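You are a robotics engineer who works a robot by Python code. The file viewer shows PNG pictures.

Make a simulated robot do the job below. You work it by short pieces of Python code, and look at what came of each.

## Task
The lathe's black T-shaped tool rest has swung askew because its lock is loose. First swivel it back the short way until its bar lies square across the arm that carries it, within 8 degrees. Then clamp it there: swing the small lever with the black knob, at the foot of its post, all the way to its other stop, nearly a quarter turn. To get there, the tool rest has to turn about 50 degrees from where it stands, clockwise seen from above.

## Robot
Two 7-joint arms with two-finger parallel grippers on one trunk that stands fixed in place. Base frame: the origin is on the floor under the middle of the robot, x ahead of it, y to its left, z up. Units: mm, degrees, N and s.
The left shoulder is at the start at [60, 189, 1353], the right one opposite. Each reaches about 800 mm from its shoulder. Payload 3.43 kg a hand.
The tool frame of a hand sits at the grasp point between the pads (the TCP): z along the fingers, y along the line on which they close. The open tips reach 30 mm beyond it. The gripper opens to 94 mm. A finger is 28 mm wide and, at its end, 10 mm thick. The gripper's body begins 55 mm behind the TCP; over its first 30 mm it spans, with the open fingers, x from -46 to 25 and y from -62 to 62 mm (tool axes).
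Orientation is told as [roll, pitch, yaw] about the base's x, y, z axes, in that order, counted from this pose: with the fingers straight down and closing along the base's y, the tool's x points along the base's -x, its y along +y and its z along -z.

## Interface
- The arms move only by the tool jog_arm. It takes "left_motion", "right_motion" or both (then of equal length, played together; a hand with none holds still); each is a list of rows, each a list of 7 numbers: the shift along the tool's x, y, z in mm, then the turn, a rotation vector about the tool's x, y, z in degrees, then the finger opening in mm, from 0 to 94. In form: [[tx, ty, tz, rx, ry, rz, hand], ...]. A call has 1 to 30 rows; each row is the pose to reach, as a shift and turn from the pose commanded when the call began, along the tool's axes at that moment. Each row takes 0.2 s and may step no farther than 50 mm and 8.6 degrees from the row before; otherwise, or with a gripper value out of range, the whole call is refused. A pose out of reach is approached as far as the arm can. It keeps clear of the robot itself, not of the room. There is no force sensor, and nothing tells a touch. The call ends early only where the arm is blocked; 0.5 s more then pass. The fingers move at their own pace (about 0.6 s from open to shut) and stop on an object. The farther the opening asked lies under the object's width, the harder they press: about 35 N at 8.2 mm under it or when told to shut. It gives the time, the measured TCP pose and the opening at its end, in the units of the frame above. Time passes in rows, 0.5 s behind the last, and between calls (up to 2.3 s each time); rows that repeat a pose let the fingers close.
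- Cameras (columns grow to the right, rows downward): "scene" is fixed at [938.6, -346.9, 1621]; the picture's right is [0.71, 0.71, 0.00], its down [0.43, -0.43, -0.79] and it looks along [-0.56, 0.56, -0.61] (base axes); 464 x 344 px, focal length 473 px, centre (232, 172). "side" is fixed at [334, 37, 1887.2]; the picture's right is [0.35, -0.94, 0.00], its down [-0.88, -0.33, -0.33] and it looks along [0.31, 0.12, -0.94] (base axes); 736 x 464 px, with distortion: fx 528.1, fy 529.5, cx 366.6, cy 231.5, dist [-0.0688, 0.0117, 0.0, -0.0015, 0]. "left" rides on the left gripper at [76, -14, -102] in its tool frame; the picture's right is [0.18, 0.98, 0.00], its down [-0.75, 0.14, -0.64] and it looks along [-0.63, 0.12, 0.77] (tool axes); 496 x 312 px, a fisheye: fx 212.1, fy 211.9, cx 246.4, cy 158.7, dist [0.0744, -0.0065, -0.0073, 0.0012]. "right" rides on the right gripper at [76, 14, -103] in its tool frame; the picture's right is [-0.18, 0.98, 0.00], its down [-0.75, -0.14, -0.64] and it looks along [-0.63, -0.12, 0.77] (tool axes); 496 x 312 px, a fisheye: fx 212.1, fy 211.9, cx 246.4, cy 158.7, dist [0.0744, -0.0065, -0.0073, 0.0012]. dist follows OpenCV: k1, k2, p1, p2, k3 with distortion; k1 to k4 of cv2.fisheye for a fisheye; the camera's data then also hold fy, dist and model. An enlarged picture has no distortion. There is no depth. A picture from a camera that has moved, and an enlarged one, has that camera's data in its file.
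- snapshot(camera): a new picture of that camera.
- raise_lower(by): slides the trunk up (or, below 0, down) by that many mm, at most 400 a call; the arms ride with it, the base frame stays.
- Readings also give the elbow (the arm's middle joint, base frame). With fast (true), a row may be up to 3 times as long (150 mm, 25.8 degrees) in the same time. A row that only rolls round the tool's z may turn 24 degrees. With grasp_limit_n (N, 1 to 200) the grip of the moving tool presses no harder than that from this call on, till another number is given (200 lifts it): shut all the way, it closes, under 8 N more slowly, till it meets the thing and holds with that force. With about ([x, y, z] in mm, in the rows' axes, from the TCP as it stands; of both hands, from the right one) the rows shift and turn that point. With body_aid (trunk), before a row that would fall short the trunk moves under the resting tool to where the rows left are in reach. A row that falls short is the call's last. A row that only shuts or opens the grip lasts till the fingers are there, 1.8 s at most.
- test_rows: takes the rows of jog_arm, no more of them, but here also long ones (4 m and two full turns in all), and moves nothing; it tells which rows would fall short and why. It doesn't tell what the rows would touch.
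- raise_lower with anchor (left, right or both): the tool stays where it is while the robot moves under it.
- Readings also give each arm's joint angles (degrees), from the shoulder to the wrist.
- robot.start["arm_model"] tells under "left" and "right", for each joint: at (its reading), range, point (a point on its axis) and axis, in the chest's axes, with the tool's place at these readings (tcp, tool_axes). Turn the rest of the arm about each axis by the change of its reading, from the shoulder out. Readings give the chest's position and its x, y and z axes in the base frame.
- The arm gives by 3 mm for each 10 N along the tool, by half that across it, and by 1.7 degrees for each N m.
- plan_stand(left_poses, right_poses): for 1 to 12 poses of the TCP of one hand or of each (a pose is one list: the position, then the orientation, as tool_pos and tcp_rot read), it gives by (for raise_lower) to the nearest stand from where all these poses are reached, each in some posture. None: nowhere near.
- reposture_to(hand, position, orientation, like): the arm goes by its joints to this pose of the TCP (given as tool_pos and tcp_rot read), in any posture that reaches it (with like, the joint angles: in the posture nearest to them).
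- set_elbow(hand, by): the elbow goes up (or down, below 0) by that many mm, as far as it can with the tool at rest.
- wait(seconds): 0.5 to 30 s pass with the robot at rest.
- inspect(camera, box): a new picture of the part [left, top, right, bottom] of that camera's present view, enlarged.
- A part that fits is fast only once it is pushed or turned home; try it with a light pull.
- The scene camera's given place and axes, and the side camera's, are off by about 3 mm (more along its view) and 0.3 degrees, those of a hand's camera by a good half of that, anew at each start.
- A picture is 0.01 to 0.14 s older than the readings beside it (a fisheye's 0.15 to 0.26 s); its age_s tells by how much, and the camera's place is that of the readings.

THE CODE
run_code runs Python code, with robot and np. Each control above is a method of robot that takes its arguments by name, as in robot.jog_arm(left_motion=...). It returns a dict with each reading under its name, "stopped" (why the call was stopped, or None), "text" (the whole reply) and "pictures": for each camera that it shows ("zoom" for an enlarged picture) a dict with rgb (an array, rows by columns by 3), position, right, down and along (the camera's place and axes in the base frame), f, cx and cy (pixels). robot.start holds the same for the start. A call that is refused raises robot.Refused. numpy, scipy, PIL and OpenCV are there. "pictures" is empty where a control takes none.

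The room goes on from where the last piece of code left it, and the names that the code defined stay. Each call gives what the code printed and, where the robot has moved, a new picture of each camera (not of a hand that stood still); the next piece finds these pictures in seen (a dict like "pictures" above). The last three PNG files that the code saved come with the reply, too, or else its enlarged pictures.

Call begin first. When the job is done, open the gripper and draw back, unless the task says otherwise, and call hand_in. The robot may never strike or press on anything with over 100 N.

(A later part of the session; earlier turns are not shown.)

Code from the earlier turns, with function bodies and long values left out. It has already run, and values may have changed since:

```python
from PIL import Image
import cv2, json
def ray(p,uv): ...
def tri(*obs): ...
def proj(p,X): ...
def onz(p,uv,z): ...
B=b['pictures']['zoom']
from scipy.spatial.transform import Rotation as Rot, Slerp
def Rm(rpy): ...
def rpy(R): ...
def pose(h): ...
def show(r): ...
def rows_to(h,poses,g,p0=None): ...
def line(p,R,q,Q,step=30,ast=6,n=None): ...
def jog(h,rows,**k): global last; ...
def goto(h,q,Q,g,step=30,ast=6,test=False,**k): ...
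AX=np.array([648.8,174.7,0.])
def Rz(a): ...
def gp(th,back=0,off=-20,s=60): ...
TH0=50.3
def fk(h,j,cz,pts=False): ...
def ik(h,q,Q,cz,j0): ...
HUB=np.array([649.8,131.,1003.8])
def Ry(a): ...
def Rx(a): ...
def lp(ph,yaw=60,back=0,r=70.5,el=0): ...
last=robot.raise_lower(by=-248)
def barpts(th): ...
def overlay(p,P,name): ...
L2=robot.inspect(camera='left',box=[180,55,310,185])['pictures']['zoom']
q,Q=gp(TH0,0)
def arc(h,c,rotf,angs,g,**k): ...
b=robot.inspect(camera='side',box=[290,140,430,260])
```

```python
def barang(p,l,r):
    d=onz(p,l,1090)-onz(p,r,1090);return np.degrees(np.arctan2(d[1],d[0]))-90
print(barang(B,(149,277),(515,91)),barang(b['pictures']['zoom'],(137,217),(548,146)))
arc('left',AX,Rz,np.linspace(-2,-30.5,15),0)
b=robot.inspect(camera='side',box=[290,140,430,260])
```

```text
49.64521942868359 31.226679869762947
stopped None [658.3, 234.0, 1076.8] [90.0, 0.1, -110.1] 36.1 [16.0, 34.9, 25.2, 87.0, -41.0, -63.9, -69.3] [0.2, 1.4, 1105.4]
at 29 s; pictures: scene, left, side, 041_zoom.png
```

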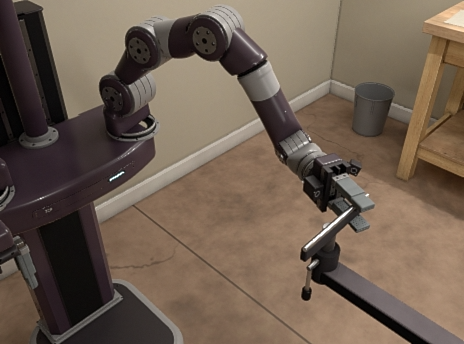

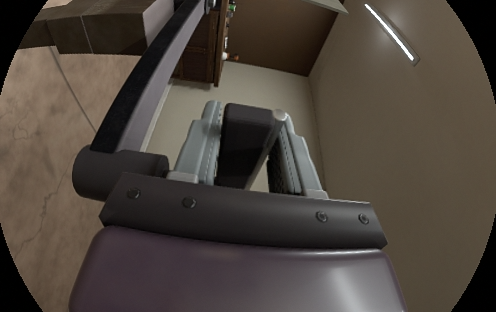

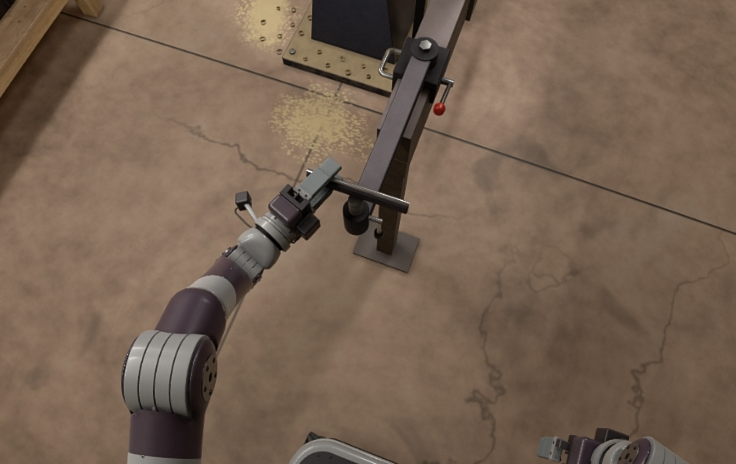

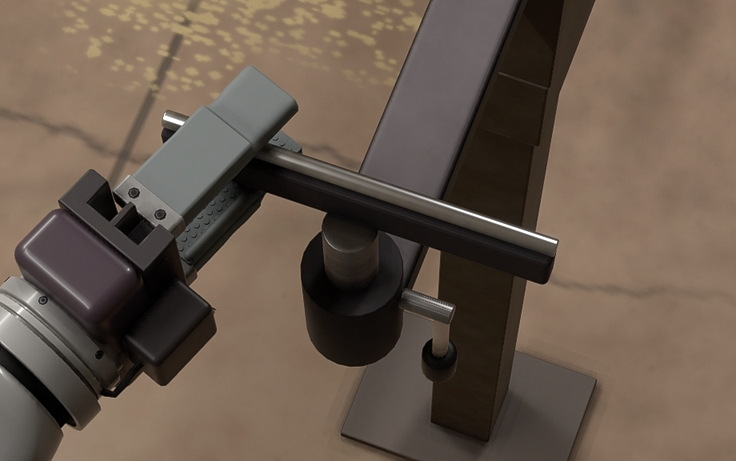

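```python
Bz=b['pictures']['zoom']
print('bar',barang(Bz,(166,118),(556,246)))
for l,r in (((432,2),(361,167)),((515,2),(443,190))):
    d=onz(Bz,l,995)-onz(Bz,r,995);print('arm',np.degrees(np.arctan2(d[1],d[0])))
Rv=np.array([[0,0,1],[0,1,0],[-1,0,0.]]) # x=-z (camera below)
print(np.linalg.det(Rv))
for yaw in (65,72,78):
    j=np.array([0,60,20,80,-60,-70,40.]);out=[]
    for q,Q in [lp(0,yaw,120),lp(0,yaw,15),lp(30,yaw,15),lp(60,yaw,15),lp(90,yaw,15),lp(90,yaw,90)]:
        j,e=ik('right',q,Q,1105,j);print(yaw,j,round(e,1))
p,R=pose('right')
q,Q=lp(0,72,120)
path=[(np.array([480,-260,1030.]),Ry(-45)@R),(np.array([560,-220,980.]),Ry(-90)@R),(np.array([600,-80,940.]),Q),(q,Q),lp(0,72,15)]+[lp(a,72,15) for a in (15,30,45,60,75,90)]+[lp(90,72,90)]
print(robot.test_rows(right_motion=rows_to('right',path,60))['text'])
```

```text
bar 0.8354372920893667
arm -0.6551206950688298
arm 0.7413088294502815
1.0
65 [ -3.3  63.7  18.9  71.8 -64.1 -78.2  22.9] 0.0
65 [-13.7  75.5  10.1  55.8 -58.  -67.   31.9] 0.0
65 [-14.3  63.2  10.1  71.4 -66.  -59.5  60.4] 0.0
65 [-14.1  58.4   4.7  75.9 -84.5 -56.2 102.2] 0.0
65 [ -13.1   62.1   -2.6   67.2 -103.8  -65.3  149.3] 0.0
65 [  -5.8   56.6   -2.6   71.8 -107.8  -71.2  148.5] 0.0
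72 [ -1.3  70.7  13.3  62.8 -73.7 -79.5  31.8] 0.0
72 [-12.   82.    5.3  48.  -67.7 -69.3  40.7] 0.0
72 [-12.6  69.1   7.3  64.9 -72.8 -65.5  66. ] 0.0
72 [-12.7  63.    4.2  71.4 -84.1 -64.  101.8] 0.0
72 [-12.1  64.   -1.4  67.  -96.8 -69.5 143.6] 0.0
72 [  -4.4   59.3   -1.1   71.5 -101.4  -75.3  142.5] 0.0
78 [ -0.3  78.7   7.3  52.6 -80.8 -81.9  40.8] 0.0
78 [-10.9  90.4  -0.7  37.9 -75.5 -72.   50.2] 0.0
78 [-11.5  75.4   3.8  58.2 -77.6 -70.8  71.1] 0.0
78 [-11.8  67.9   2.8  67.1 -83.8 -70.4 102.2] 0.0
78 [-11.5  66.5  -1.2  66.6 -91.5 -73.5 139.6] 0.0
78 [ -3.5  62.5  -0.6  70.9 -96.6 -79.3 138.3] 0.0
right hand would fall short: row 2, 3, 4, 5, 6, 7, 8, 9, 10, 11, 12 (row 2: joint 5, 7 at its end (1 is at the shoulder); short by 44.0 mm and 19.0 degrees; another posture of the arm reaches the last pose; with body_aid the robot looks for a place from which the rows are in reach)
at 29 s; pictures: scene, side
```

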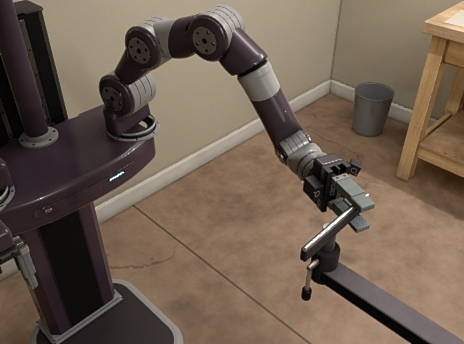

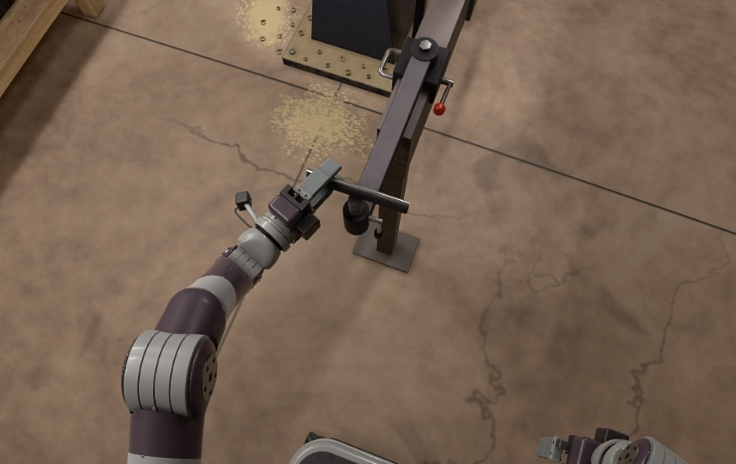

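```python
p,R=pose('right')
q,Q=lp(0,72,120)
path=[(np.array([420,-189,1050.]),Rm([0,0,0])),(np.array([500,-189,1000.]),Ry(-45)@Rm([0,0,0])),(np.array([600,-189,960.]),Ry(-90)@Rm([0,0,0])),(np.array([600,-80,940.]),Q),(q,Q),lp(0,72,15)]+[lp(a,72,15) for a in (15,30,45,60,75,90)]+[lp(90,72,90)]
t=robot.test_rows(right_motion=rows_to('right',path,60))['text'];print(t)
if 'every row' in t:
    for qq,QQ in path[:5]:
        goto('right',qq,QQ,60,ast=7)
        if last['stopped'] or np.linalg.norm(pose('right')[0]-qq)>8: break
    show(last)
```

```text
every row is in reach
stopped None [421.7, -190.6, 1049.0] [-0.2, 0.1, 0.1] 60.0 [0.2, 18.1, -0.8, 111.9, -0.2, 51.1, 0.0] [0.6, 1.4, 1105.4]
stopped None [499.4, -187.4, 1000.0] [0.3, -45.0, -0.2] 60.0 [0.0, 15.6, 14.4, 126.0, -0.4, -21.1, 0.5] [0.6, 1.3, 1105.4]
stopped None [598.1, -192.0, 959.1] [-71.6, -89.7, 71.5] 60.0 [0.4, 45.2, 29.4, 100.5, -0.4, -85.1, -0.2] [2.1, 0.2, 1104.5]
stopped None [602.2, -78.9, 941.0] [-135.5, -89.8, -152.5] 60.0 [10.2, 68.7, 13.0, 66.1, -83.2, -85.9, 31.7] [2.3, 0.2, 1104.5]
stopped None [613.0, 14.9, 933.3] [-150.5, -89.8, -137.7] 60.0 [-1.1, 70.3, 13.0, 63.9, -73.4, -79.8, 31.1] [2.3, 0.3, 1104.5]
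{'stopped': None, 'time_s': 37.7, 'left_tool_pos': [658.8, 233.9, 1076.8], 'left_tcp_rot': [89.9, 0.1, -110.1], 'left_grip_width': 36.1, 'left_joint angles': [16.0, 34.7, 25.2, 87.2, -41.0, -64.0, -69.4], 'left_elbow': [297.3, 255.0, 1288.0], 'right_tool_pos': [613.0, 14.9, 933.3], 'right_tcp_rot': [-150.5, -89.8, -137.7], 'right_grip_width': 60.0, 'right_joint angles': [-1.1, 70.3, 13.0, 63.9, -73.4, -79.8, 31.1], 'right_elbow': [371.8, -181.9, 1141.9], "right joints allow a turn about the tool's z of": [140.0, -210.0], 'trunk travel left (down, up)': [-675.0, 315.0], 'chest position': [2.3, 0.3, 1104.5]}
at 38 s; pictures: scene, right, side
```

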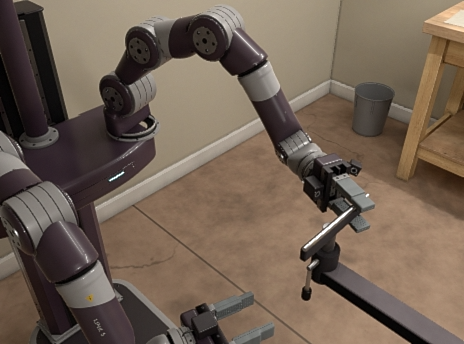

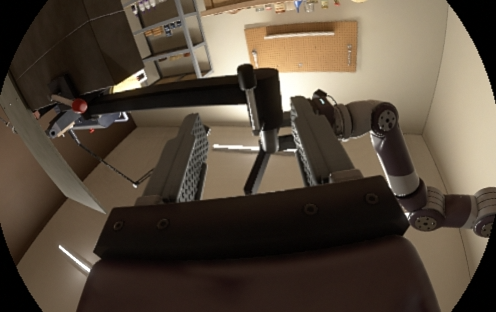

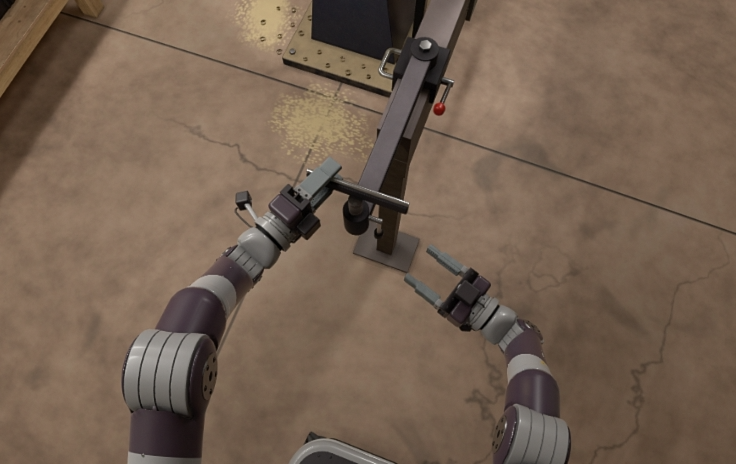

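```python
R1=robot.inspect(camera='right',box=[205,52,305,152])['pictures']['zoom']
P=[HUB,HUB+[0,-4,0],HUB+[0,0,-70.5],[649,175,1018],[649,175,958]]
print(proj(R1,P))
overlay(R1,P,'o1.png')
A2=robot.inspect(camera='scene',box=[290,235,360,305])['pictures']['zoom']
overlay(A2,P,'o2.png')
B2=robot.inspect(camera='side',box=[335,195,405,245])['pictures']['zoom']
overlay(B2,P,'o3.png')
print(proj(A2,P),proj(B2,P))
```

```text
[[256.3 406.2]
 [252.4 414.4]
 [211.1 154.2]
 [302.3 364.7]
 [276.9 181. ]]
[[160.3 156.4]
 [153.2 162.7]
 [140.9 286.4]
 [238.8  60.9]
 [219.1 174.2]] [[453.9 247. ]
 [473.3 253.8]
 [446.1 366. ]
 [238.1 149.2]
 [243.7 257.9]]
at 38 s; pictures: o1.png, o2.png, o3.png
```

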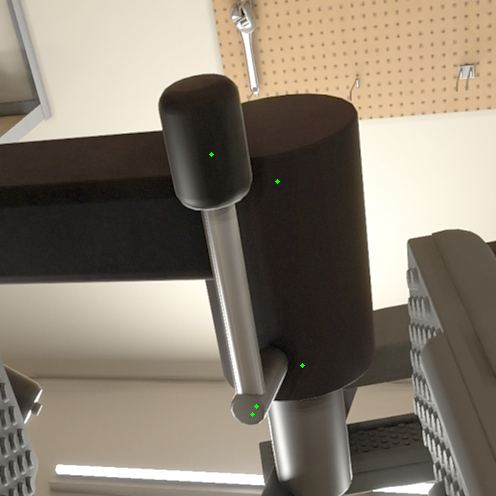

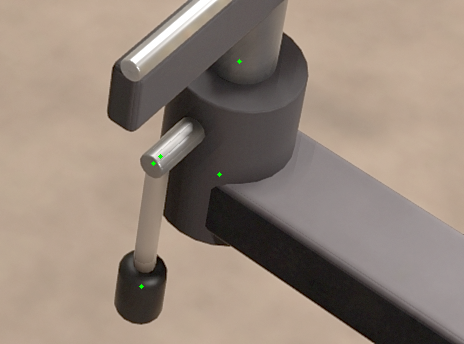

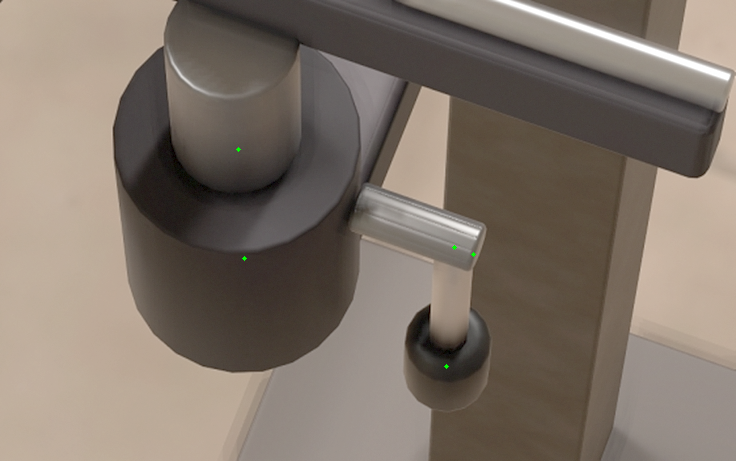

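```python
print(tri((R1,(205,142)),(A2,(140.5,288)),(B2,(447,357))))
print(tri((R1,(248,409)),(A2,(152,165)),(B2,(476,247))))
HUB=np.array([650.6,131.,1002.6])
q,Q=lp(0,72,50)
goto('right',q,Q,50,step=15)
q,Q=lp(0,72,16)
goto('right',q,Q,44,step=8)
R2=robot.inspect(camera='right',box=[170,60,330,220])['pictures']['zoom']
B3=robot.inspect(camera='side',box=[335,195,435,265])['pictures']['zoom']
```

```text
(array([650.9, 131.6, 931.5]), [0.8, 1.5, 1.3])
(array([ 650.7,  127. , 1002.7]), [0.6, 1.1, 0.9])
stopped None [634.9, 85.4, 931.9] [179.8, -89.9, -107.9] 49.7 [-8.9, 76.9, 8.6, 54.7, -68.5, -73.2, 36.5] [2.4, 0.5, 1104.5]
stopped None [645.6, 116.4, 933.3] [158.4, -89.8, -86.5] 44.1 [-11.9, 81.6, 5.5, 48.4, -67.6, -69.7, 40.3] [2.5, 0.6, 1104.5]
at 41 s; pictures: scene, right, side, 057_zoom.png, 058_zoom.png
```

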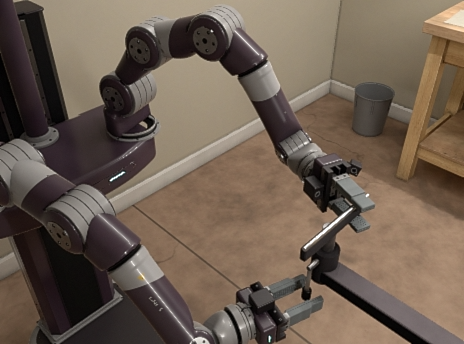

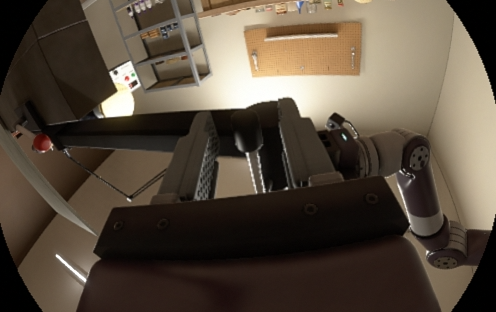

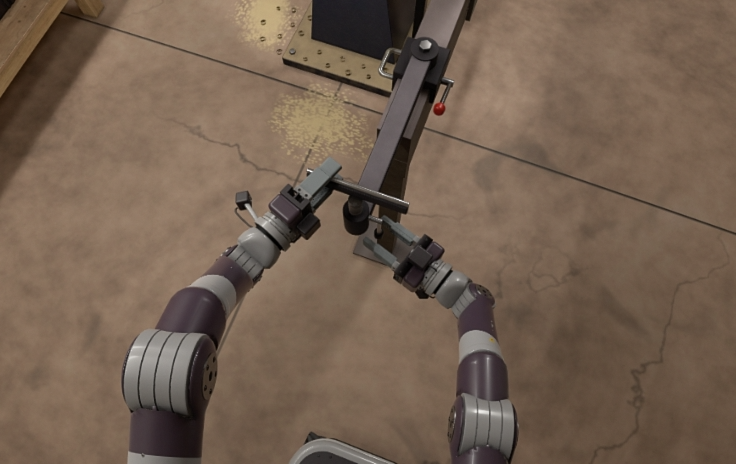

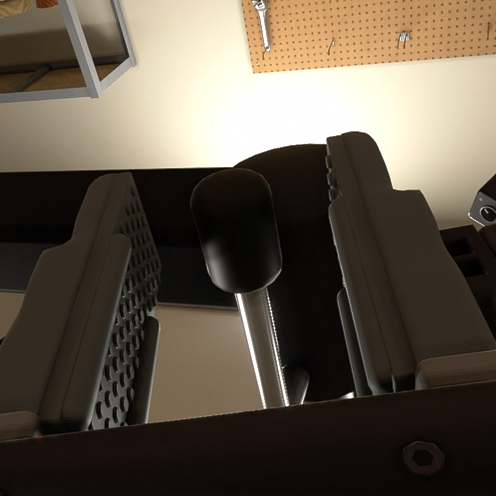

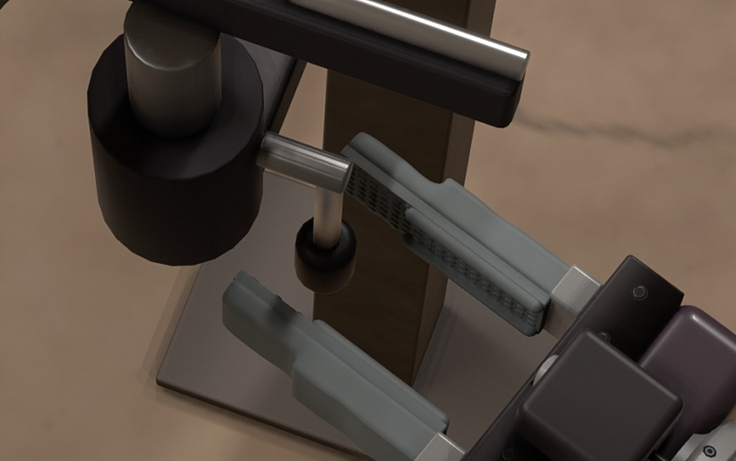

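```python
jog('right',[[0,0,0,0,0,0,0]]*3,grasp_limit_n=20)
p0=pose('right')
R3=robot.inspect(camera='right',box=[170,60,330,220])['pictures']['zoom']
arc('right',HUB,Ry,[1.5,3,4.5,6,6],0)
print('wanted',HUB+Ry(6)@(p0[0]-HUB))
R4=robot.inspect(camera='right',box=[170,60,330,220])['pictures']['zoom']
A3=robot.inspect(camera='scene',box=[260,225,360,315])['pictures']['zoom']
```

```text
stopped None [645.1, 116.3, 933.4] [66.0, -89.9, 6.0] 17.4 [-11.8, 81.6, 5.5, 48.5, -67.8, -69.7, 40.4] [2.3, 0.7, 1104.5]
stopped None [638.8, 116.3, 933.7] [71.4, -84.3, 0.6] 17.4 [-12.0, 78.4, 6.6, 52.5, -68.2, -68.9, 44.2] [2.5, 0.6, 1104.5]
wanted [637.9 116.3 934.4]
at 44 s; pictures: scene, right, side, 061_zoom.png, 063_zoom.png, 064_zoom.png
```

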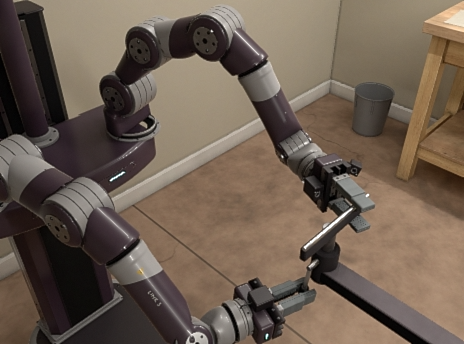

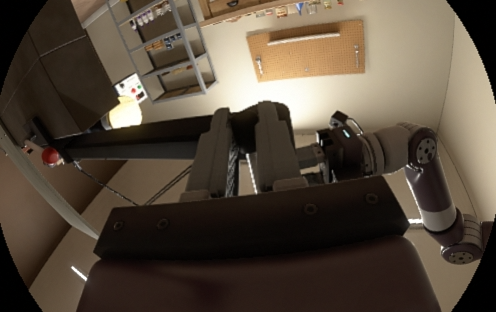

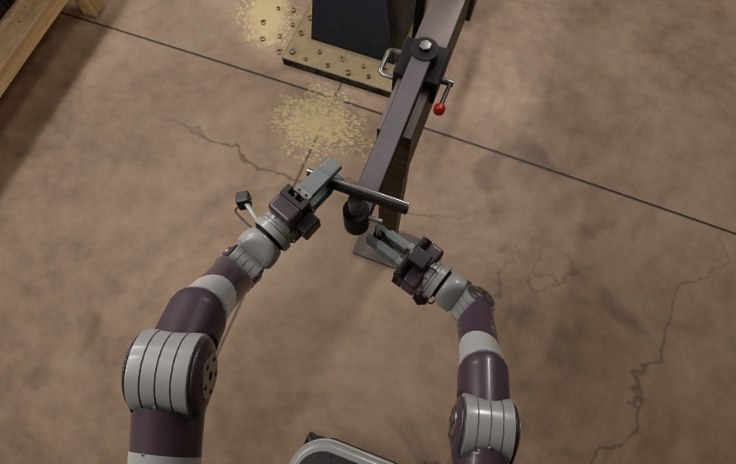

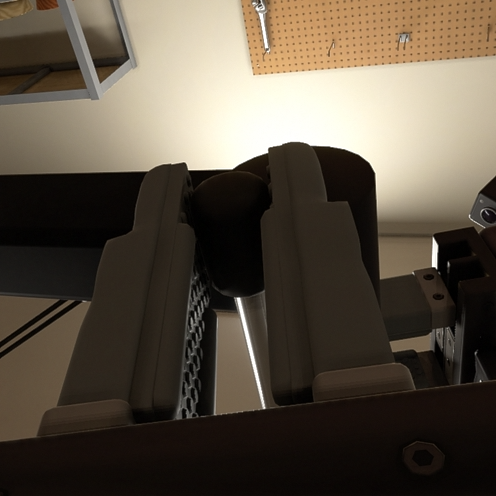

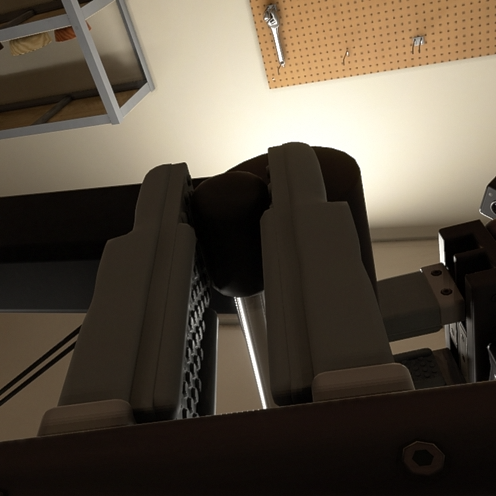

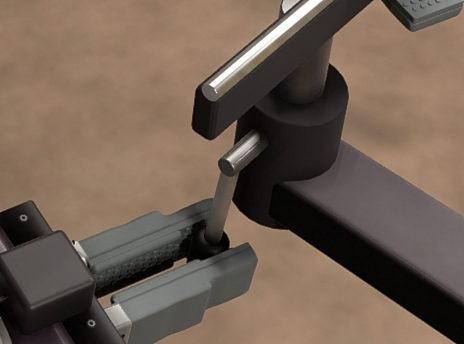

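```python
def lever_state(cmd):
    p,R=pose('right')
    rv=Rot.from_matrix(R@p0[1].T).as_rotvec(degrees=True)
    k=p+R@(p0[1].T@(HUB+[0,0,-70.5]-p0[0]))-HUB
    print('cmd',cmd,'hand turn',rv,'knob ang %.1f r %.1f y %.1f'%(np.degrees(np.arctan2(-k[0],-k[2])),np.hypot(k[0],k[2]),k[1]),'grip',last['right_grip_width'],'left',last['left_tool_pos'])
    return np.degrees(np.arctan2(-k[0],-k[2]))
cmd=6
for d in (20,20,20):
    arc('right',HUB,Ry,np.linspace(2.5,d,8),0);cmd+=d
    if abs(lever_state(cmd)-cmd)>3.5: break
R4=robot.inspect(camera='right',box=[170,60,330,220])['pictures']['zoom']
A3=robot.inspect(camera='scene',box=[250,205,360,305])['pictures']['zoom']
B3=robot.inspect(camera='side',box=[320,190,430,280])['pictures']['zoom']
```

```text
stopped None [616.5, 115.9, 941.0] [71.8, -63.9, 0.3] 17.4 [-12.4, 69.8, 8.1, 63.1, -71.9, -66.1, 62.0] [2.8, 0.8, 1106.6]
cmd 26 hand turn [-0.1 26.   0.1] knob ang 24.5 r 71.7 y -0.4 grip 17.4 left [660.8, 233.4, 1075.6]
stopped None [596.4, 115.8, 957.5] [71.9, -43.7, 0.1] 17.4 [-12.5, 64.4, 7.0, 69.4, -78.4, -64.1, 84.0] [3.1, 1.0, 1106.6]
cmd 46 hand turn [-0.1 46.2 -0. ] knob ang 45.8 r 71.7 y -0.5 grip 17.4 left [660.9, 233.4, 1075.6]
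stopped None [585.2, 116.1, 977.7] [71.7, -23.7, 0.2] 17.4 [-12.4, 62.1, 3.9, 71.1, -87.2, -64.5, 110.2] [3.2, 0.8, 1106.6]
cmd 66 hand turn [-0.3 66.2 -0.1] knob ang 64.6 r 71.3 y -0.2 grip 17.4 left [660.9, 233.4, 1075.6]
at 50 s; pictures: scene, right, side, 069_zoom.png, 070_zoom.png, 071_zoom.png
```

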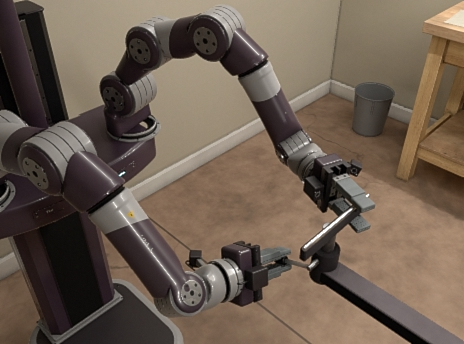

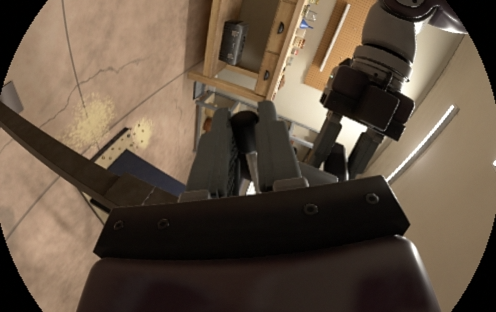

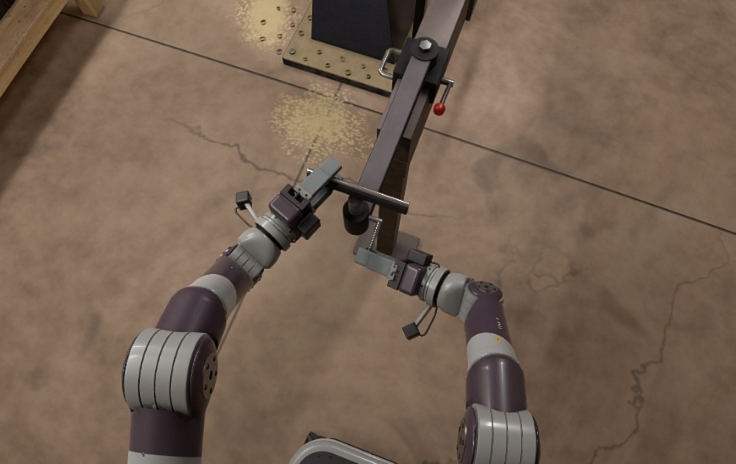

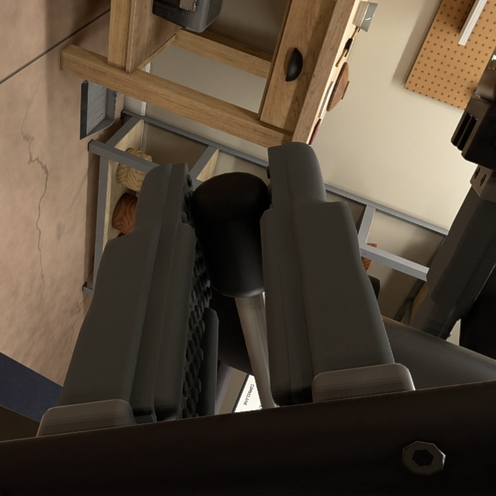

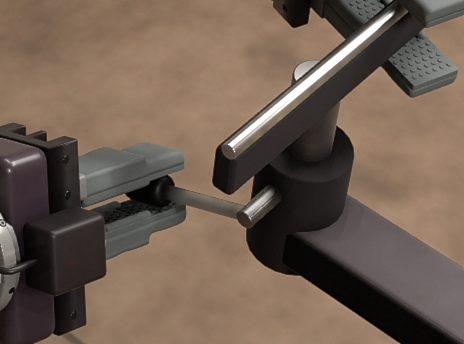

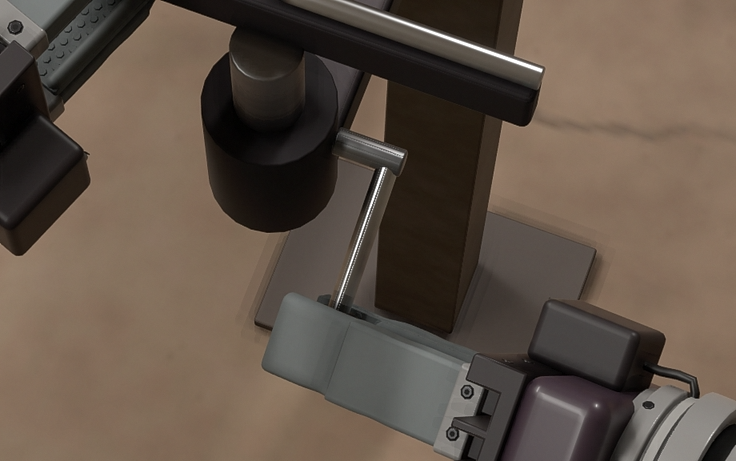

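```python
frames=[]
for d in (6,3,3,3,3,3):
    arc('right',HUB,Ry,[d/3,2*d/3,d,d],0);cmd+=d
    an=lever_state(cmd)
    frames.append((cmd,robot.inspect(camera='scene',box=[262,235,332,290])['pictures']['zoom']))
    if cmd-an>3.2 or last['right_grip_width']>18.5: break
ims=[f['rgb'] for c,f in frames]
while len(ims)<6: ims.append(np.zeros_like(ims[0]))
Image.fromarray(np.vstack([np.hstack(ims[:3]),np.hstack(ims[3:6])])).save('steps.png')
for a_ in (70,75,80,85,90): print(a_,proj(frames[0][1],HUB+Ry(a_)@np.array([0,0,-58])))
```

```text
stopped None [582.4, 114.9, 984.7] [71.7, -17.8, -0.1] 17.4 [-12.3, 61.8, 2.9, 71.0, -89.7, -65.1, 118.1] [2.2, 0.3, 1105.9]
cmd 72 hand turn [-0.1 72.1 -0.4] knob ang 70.8 r 71.7 y -1.4 grip 17.4 left [660.9, 233.4, 1075.6]
stopped None [581.9, 114.6, 989.0] [71.7, -14.7, 0.1] 17.4 [-12.2, 62.1, 2.2, 70.4, -91.1, -65.7, 122.4] [1.8, 0.3, 1105.9]
cmd 75 hand turn [-0.3 75.2 -0.2] knob ang 74.3 r 71.2 y -1.7 grip 17.4 left [660.9, 233.4, 1075.6]
stopped None [580.8, 114.7, 990.4] [71.8, -11.9, 0.2] 17.4 [-12.2, 62.3, 1.6, 69.9, -92.4, -66.3, 126.5] [1.7, 0.3, 1105.9]
cmd 78 hand turn [-0.3 78.  -0. ] knob ang 75.6 r 72.2 y -1.6 grip 17.4 left [660.9, 233.4, 1075.6]
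stopped None [582.6, 115.8, 993.9] [71.6, -9.5, 0.1] 17.4 [-12.1, 62.3, 1.2, 69.7, -93.5, -66.8, 129.8] [2.3, 0.5, 1105.8]
cmd 81 hand turn [-0.3 80.4 -0.3] knob ang 78.1 r 69.9 y -0.5 grip 17.4 left [660.9, 233.4, 1075.6]
stopped None [582.5, 115.7, 994.1] [71.3, -6.8, 0.2] 18.4 [-12.1, 62.6, 0.7, 69.2, -94.7, -67.2, 133.3] [4.8, 0.2, 1105.0]
cmd 84 hand turn [-0.6 83.1 -0.4] knob ang 78.3 r 70.2 y -0.7 grip 18.4 left [660.9, 233.4, 1075.6]
70 [[158.7 147.1]]
75 [[155.8 132.8]]
80 [[154.  118.9]]
85 [[153.4 105.5]]
90 [[154.   92.8]]
at 55 s; pictures: scene, right, side, steps.png
```

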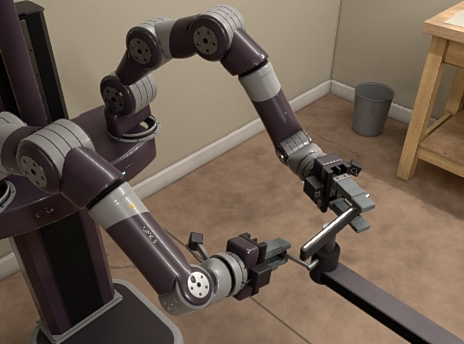

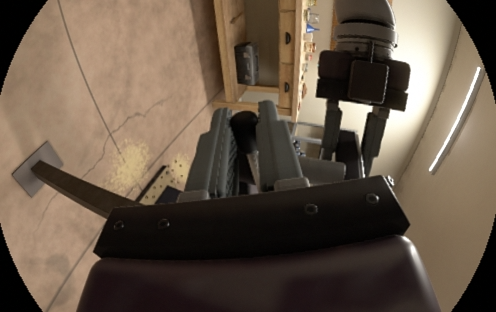

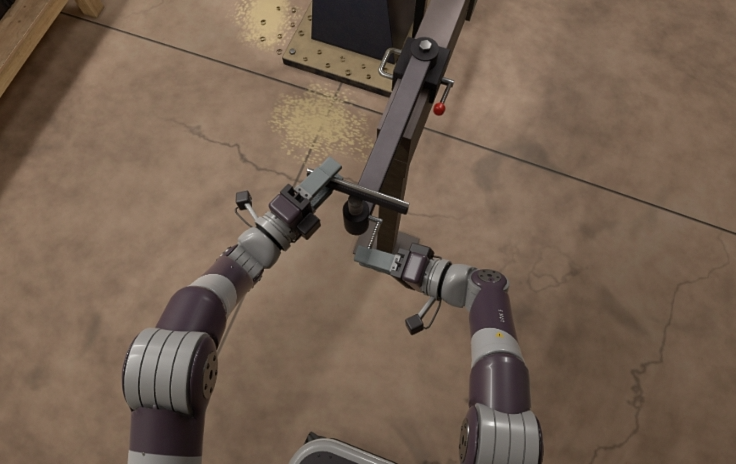

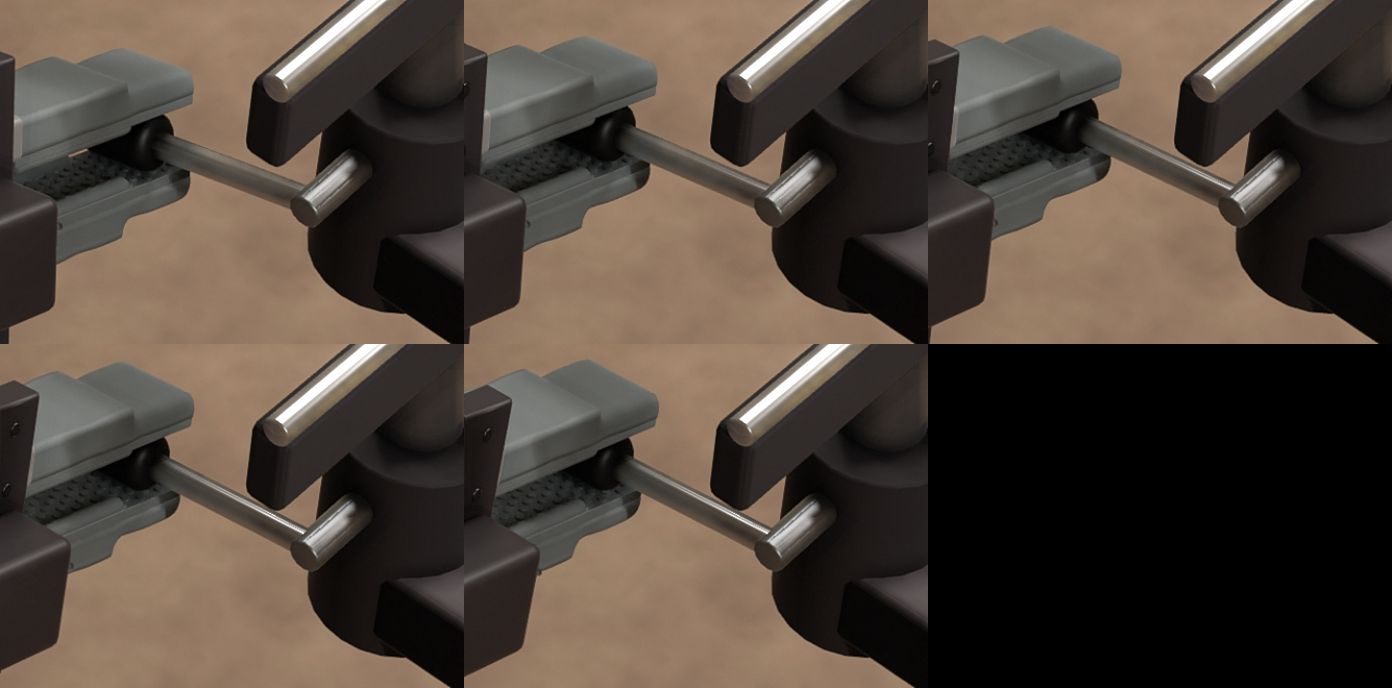

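```python
arc('right',HUB,Ry,[.5,1,1.5,1.5],0,grasp_limit_n=30);cmd+=1.5
lever_state(cmd)
frames.append((cmd,robot.inspect(camera='scene',box=[262,235,332,290])['pictures']['zoom']))
arc('right',HUB,Ry,[-1.5,-3,-4,-4],0);cmd-=4
lever_state(cmd)
frames.append((cmd,robot.inspect(camera='scene',box=[262,235,332,290])['pictures']['zoom']))
ims=[cv2.resize(f['rgb'][90:240,130:350],None,fx=2,fy=2,interpolation=cv2.INTER_CUBIC) for c,f in frames[-6:]]
for im in ims:
    cv2.line(im,(0,62),(440,62),(0,255,0),1)
print([c for c,f in frames[-6:]])
Image.fromarray(np.vstack([np.hstack(ims[:3]),np.hstack(ims[3:6])])).save('steps.png')
```

```text
stopped None [582.6, 115.6, 994.2] [71.2, -5.8, 0.3] 18.4 [-12.1, 62.9, 0.5, 68.7, -95.3, -67.5, 134.8] [4.8, 0.3, 1105.0]
cmd 85.5 hand turn [-0.8 84.1 -0.4] knob ang 78.3 r 70.2 y -0.8 grip 18.4 left [660.9, 233.4, 1075.6]
stopped None [580.3, 115.8, 994.2] [71.5, -8.6, 0.7] 17.7 [-12.1, 62.6, 1.0, 69.1, -94.4, -67.2, 131.3] [2.4, 0.6, 1105.0]
cmd 81.5 hand turn [-0.8 81.3  0.2] knob ang 78.7 r 72.3 y -0.6 grip 17.7 left [660.9, 233.4, 1075.6]
[75, 78, 81, 84, 85.5, 81.5]
at 57 s; pictures: scene, side, steps.png
```

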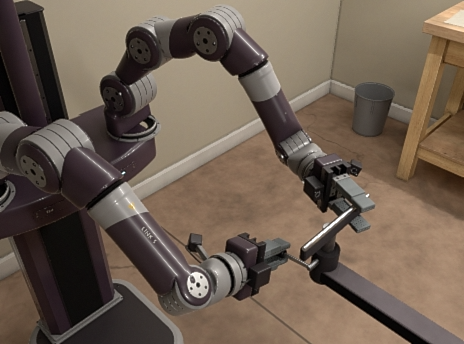

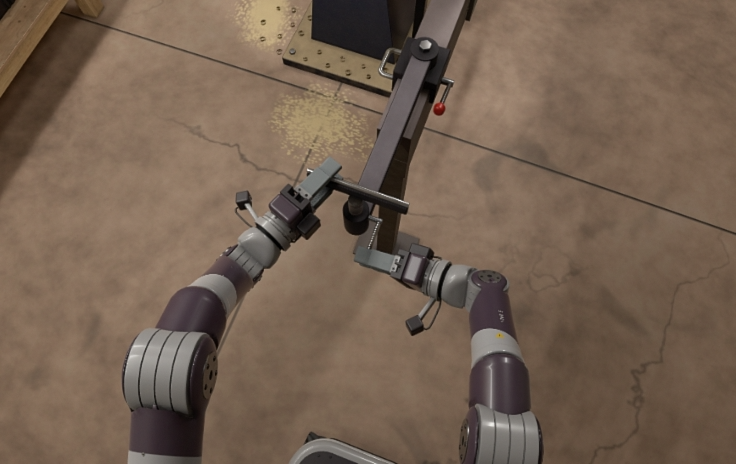

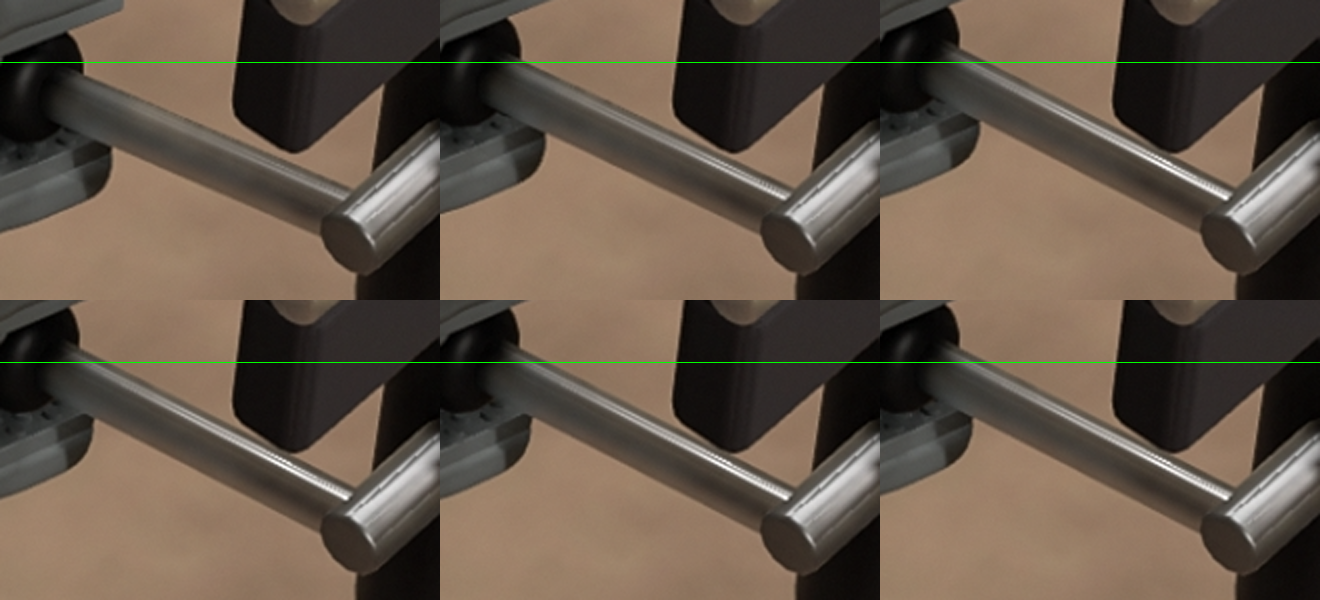

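```python
jog('right',[[0,0,0,0,0,0,50]]*3)
jog('right',[[0,0,-d,0,0,0,50] for d in (10,25,45,70,100,130)])
frames.append((0,robot.inspect(camera='scene',box=[262,235,332,290])['pictures']['zoom']))
jog('left',[[0,0,0,0,0,0,75]]*3)
jog('left',[[0,0,-d,0,0,0,75] for d in (10,25,45,70,100,130)])
last=robot.wait(seconds=3)
A5=robot.inspect(camera='scene',box=[262,235,332,290])['pictures']['zoom']
A6=robot.inspect(camera='scene',box=[260,190,390,300])['pictures']['zoom']
B6=robot.inspect(camera='side',box=[290,140,430,260])['pictures']['zoom']
```

```text
stopped None [580.2, 115.8, 997.3] [71.7, -8.4, 0.7] 49.5 [-12.0, 62.8, 0.7, 68.7, -94.5, -67.6, 132.1] [1.5, 1.2, 1104.7]
stopped None [575.5, -9.6, 1036.8] [71.8, -8.4, 0.6] 49.5 [1.8, 54.7, 1.7, 75.3, -103.4, -77.8, 130.9] [1.5, 1.0, 1104.7]
stopped None [661.0, 233.1, 1075.2] [89.7, -0.2, -110.2] 75.4 [15.9, 34.7, 25.2, 87.3, -41.0, -63.9, -68.9] [2.0, 1.2, 1104.7]
stopped None [536.5, 279.4, 1072.8] [89.9, -0.2, -110.2] 75.4 [29.7, 19.9, 34.3, 106.7, -51.4, -77.7, -74.9] [1.3, 1.5, 1104.7]
at 66 s; pictures: scene, right, left, side, 095_zoom.png, 096_zoom.png, 097_zoom.png
```

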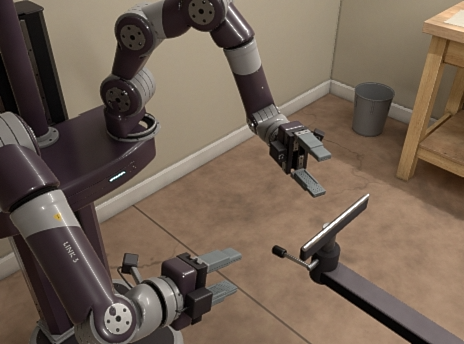

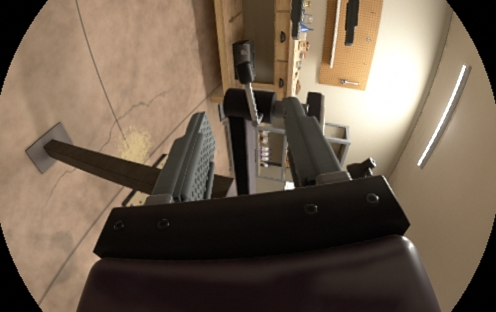

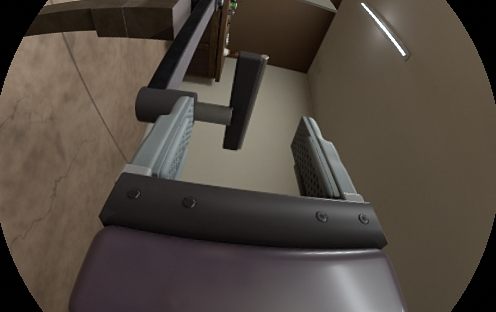

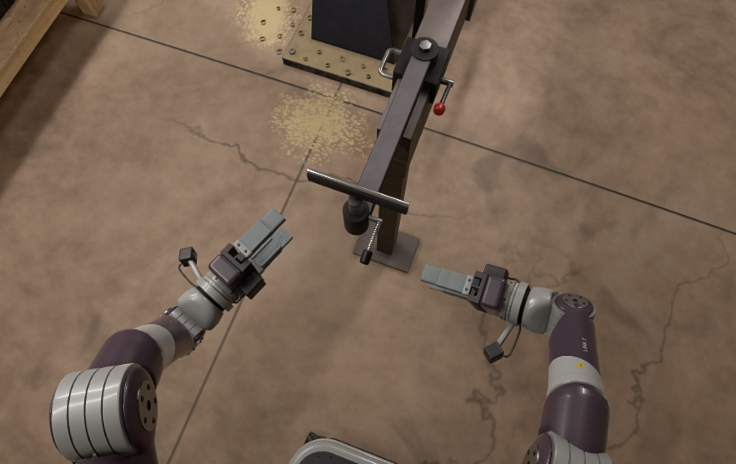

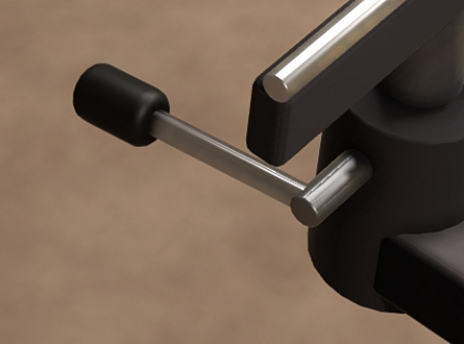

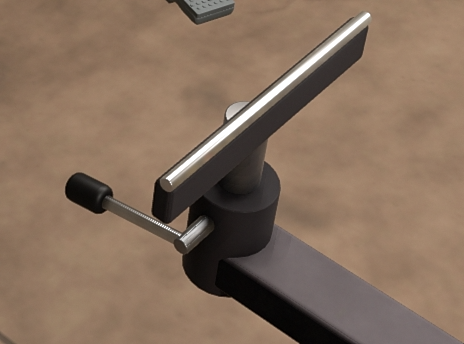

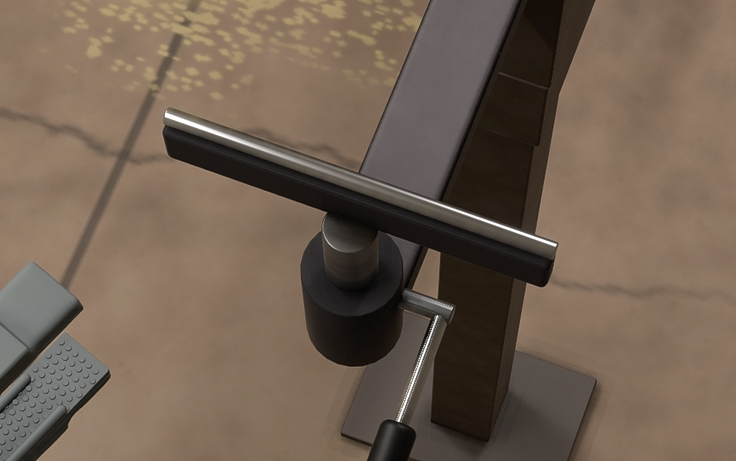

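```python
print('bar side',barang(B6,(167,115),(555,249)),'scene',barang(A6,(367,18),(166,184)))
last=robot.wait(seconds=8)
A7=robot.inspect(camera='scene',box=[262,235,332,290])['pictures']['zoom']
def edge(p):
    g=cv2.GaussianBlur(p['rgb'].astype(np.float32),(0,0),1.0)
    c=g[...,0]-g[...,2]; out=[]
    for x in (195,215,235):
        col=c[:,x-3:x+4].mean(1)/g[:,x-3:x+4].mean((1,2))
        y0=int(121+(x-160)*0.56)
        seg=np.diff(col[y0+4:y0+24]);out.append(y0+4+int(np.argmax(seg)))
    return out
for c,f in frames: print(c,edge(f))
print('after',edge(A5),edge(A7))
o,d=ray(A7,(121,104));k=o+d*(131-o[1])/d[1]-HUB;print('lever',np.degrees(np.arctan2(-k[0],-k[2])),np.linalg.norm(k))
```

```text
bar side -0.1283936887564323 scene -0.353474805806826
72 [162, 173, 181]
75 [162, 169, 180]
78 [158, 164, 173]
81 [154, 162, 169]
84 [154, 161, 171]
85.5 [155, 160, 174]
81.5 [154, 164, 174]
0 [154, 161, 174]
after [154, 164, 174] [154, 164, 175]
lever 79.30219013852513 70.43573277932525
at 74 s; pictures: scene, side, 100_zoom.png
```

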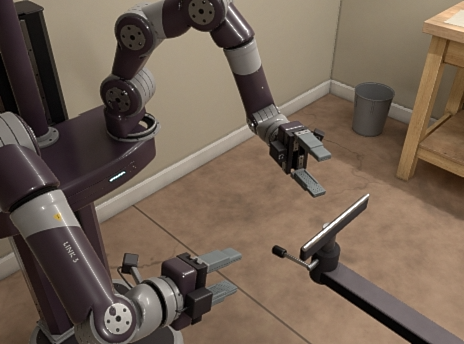

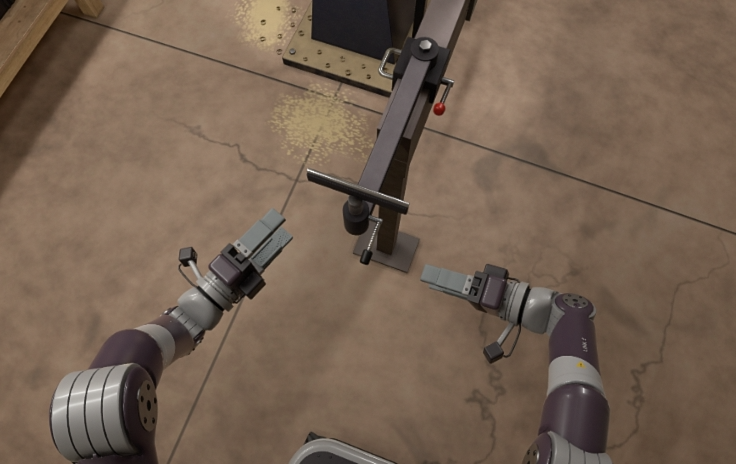

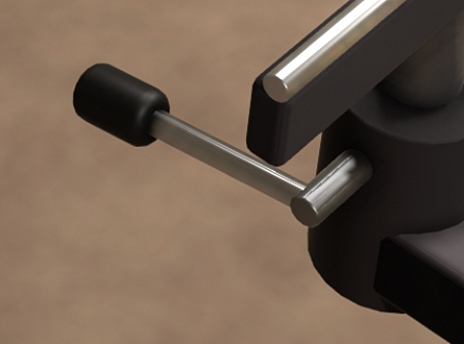

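Request:
hand_in()

```text
Handed in.
```

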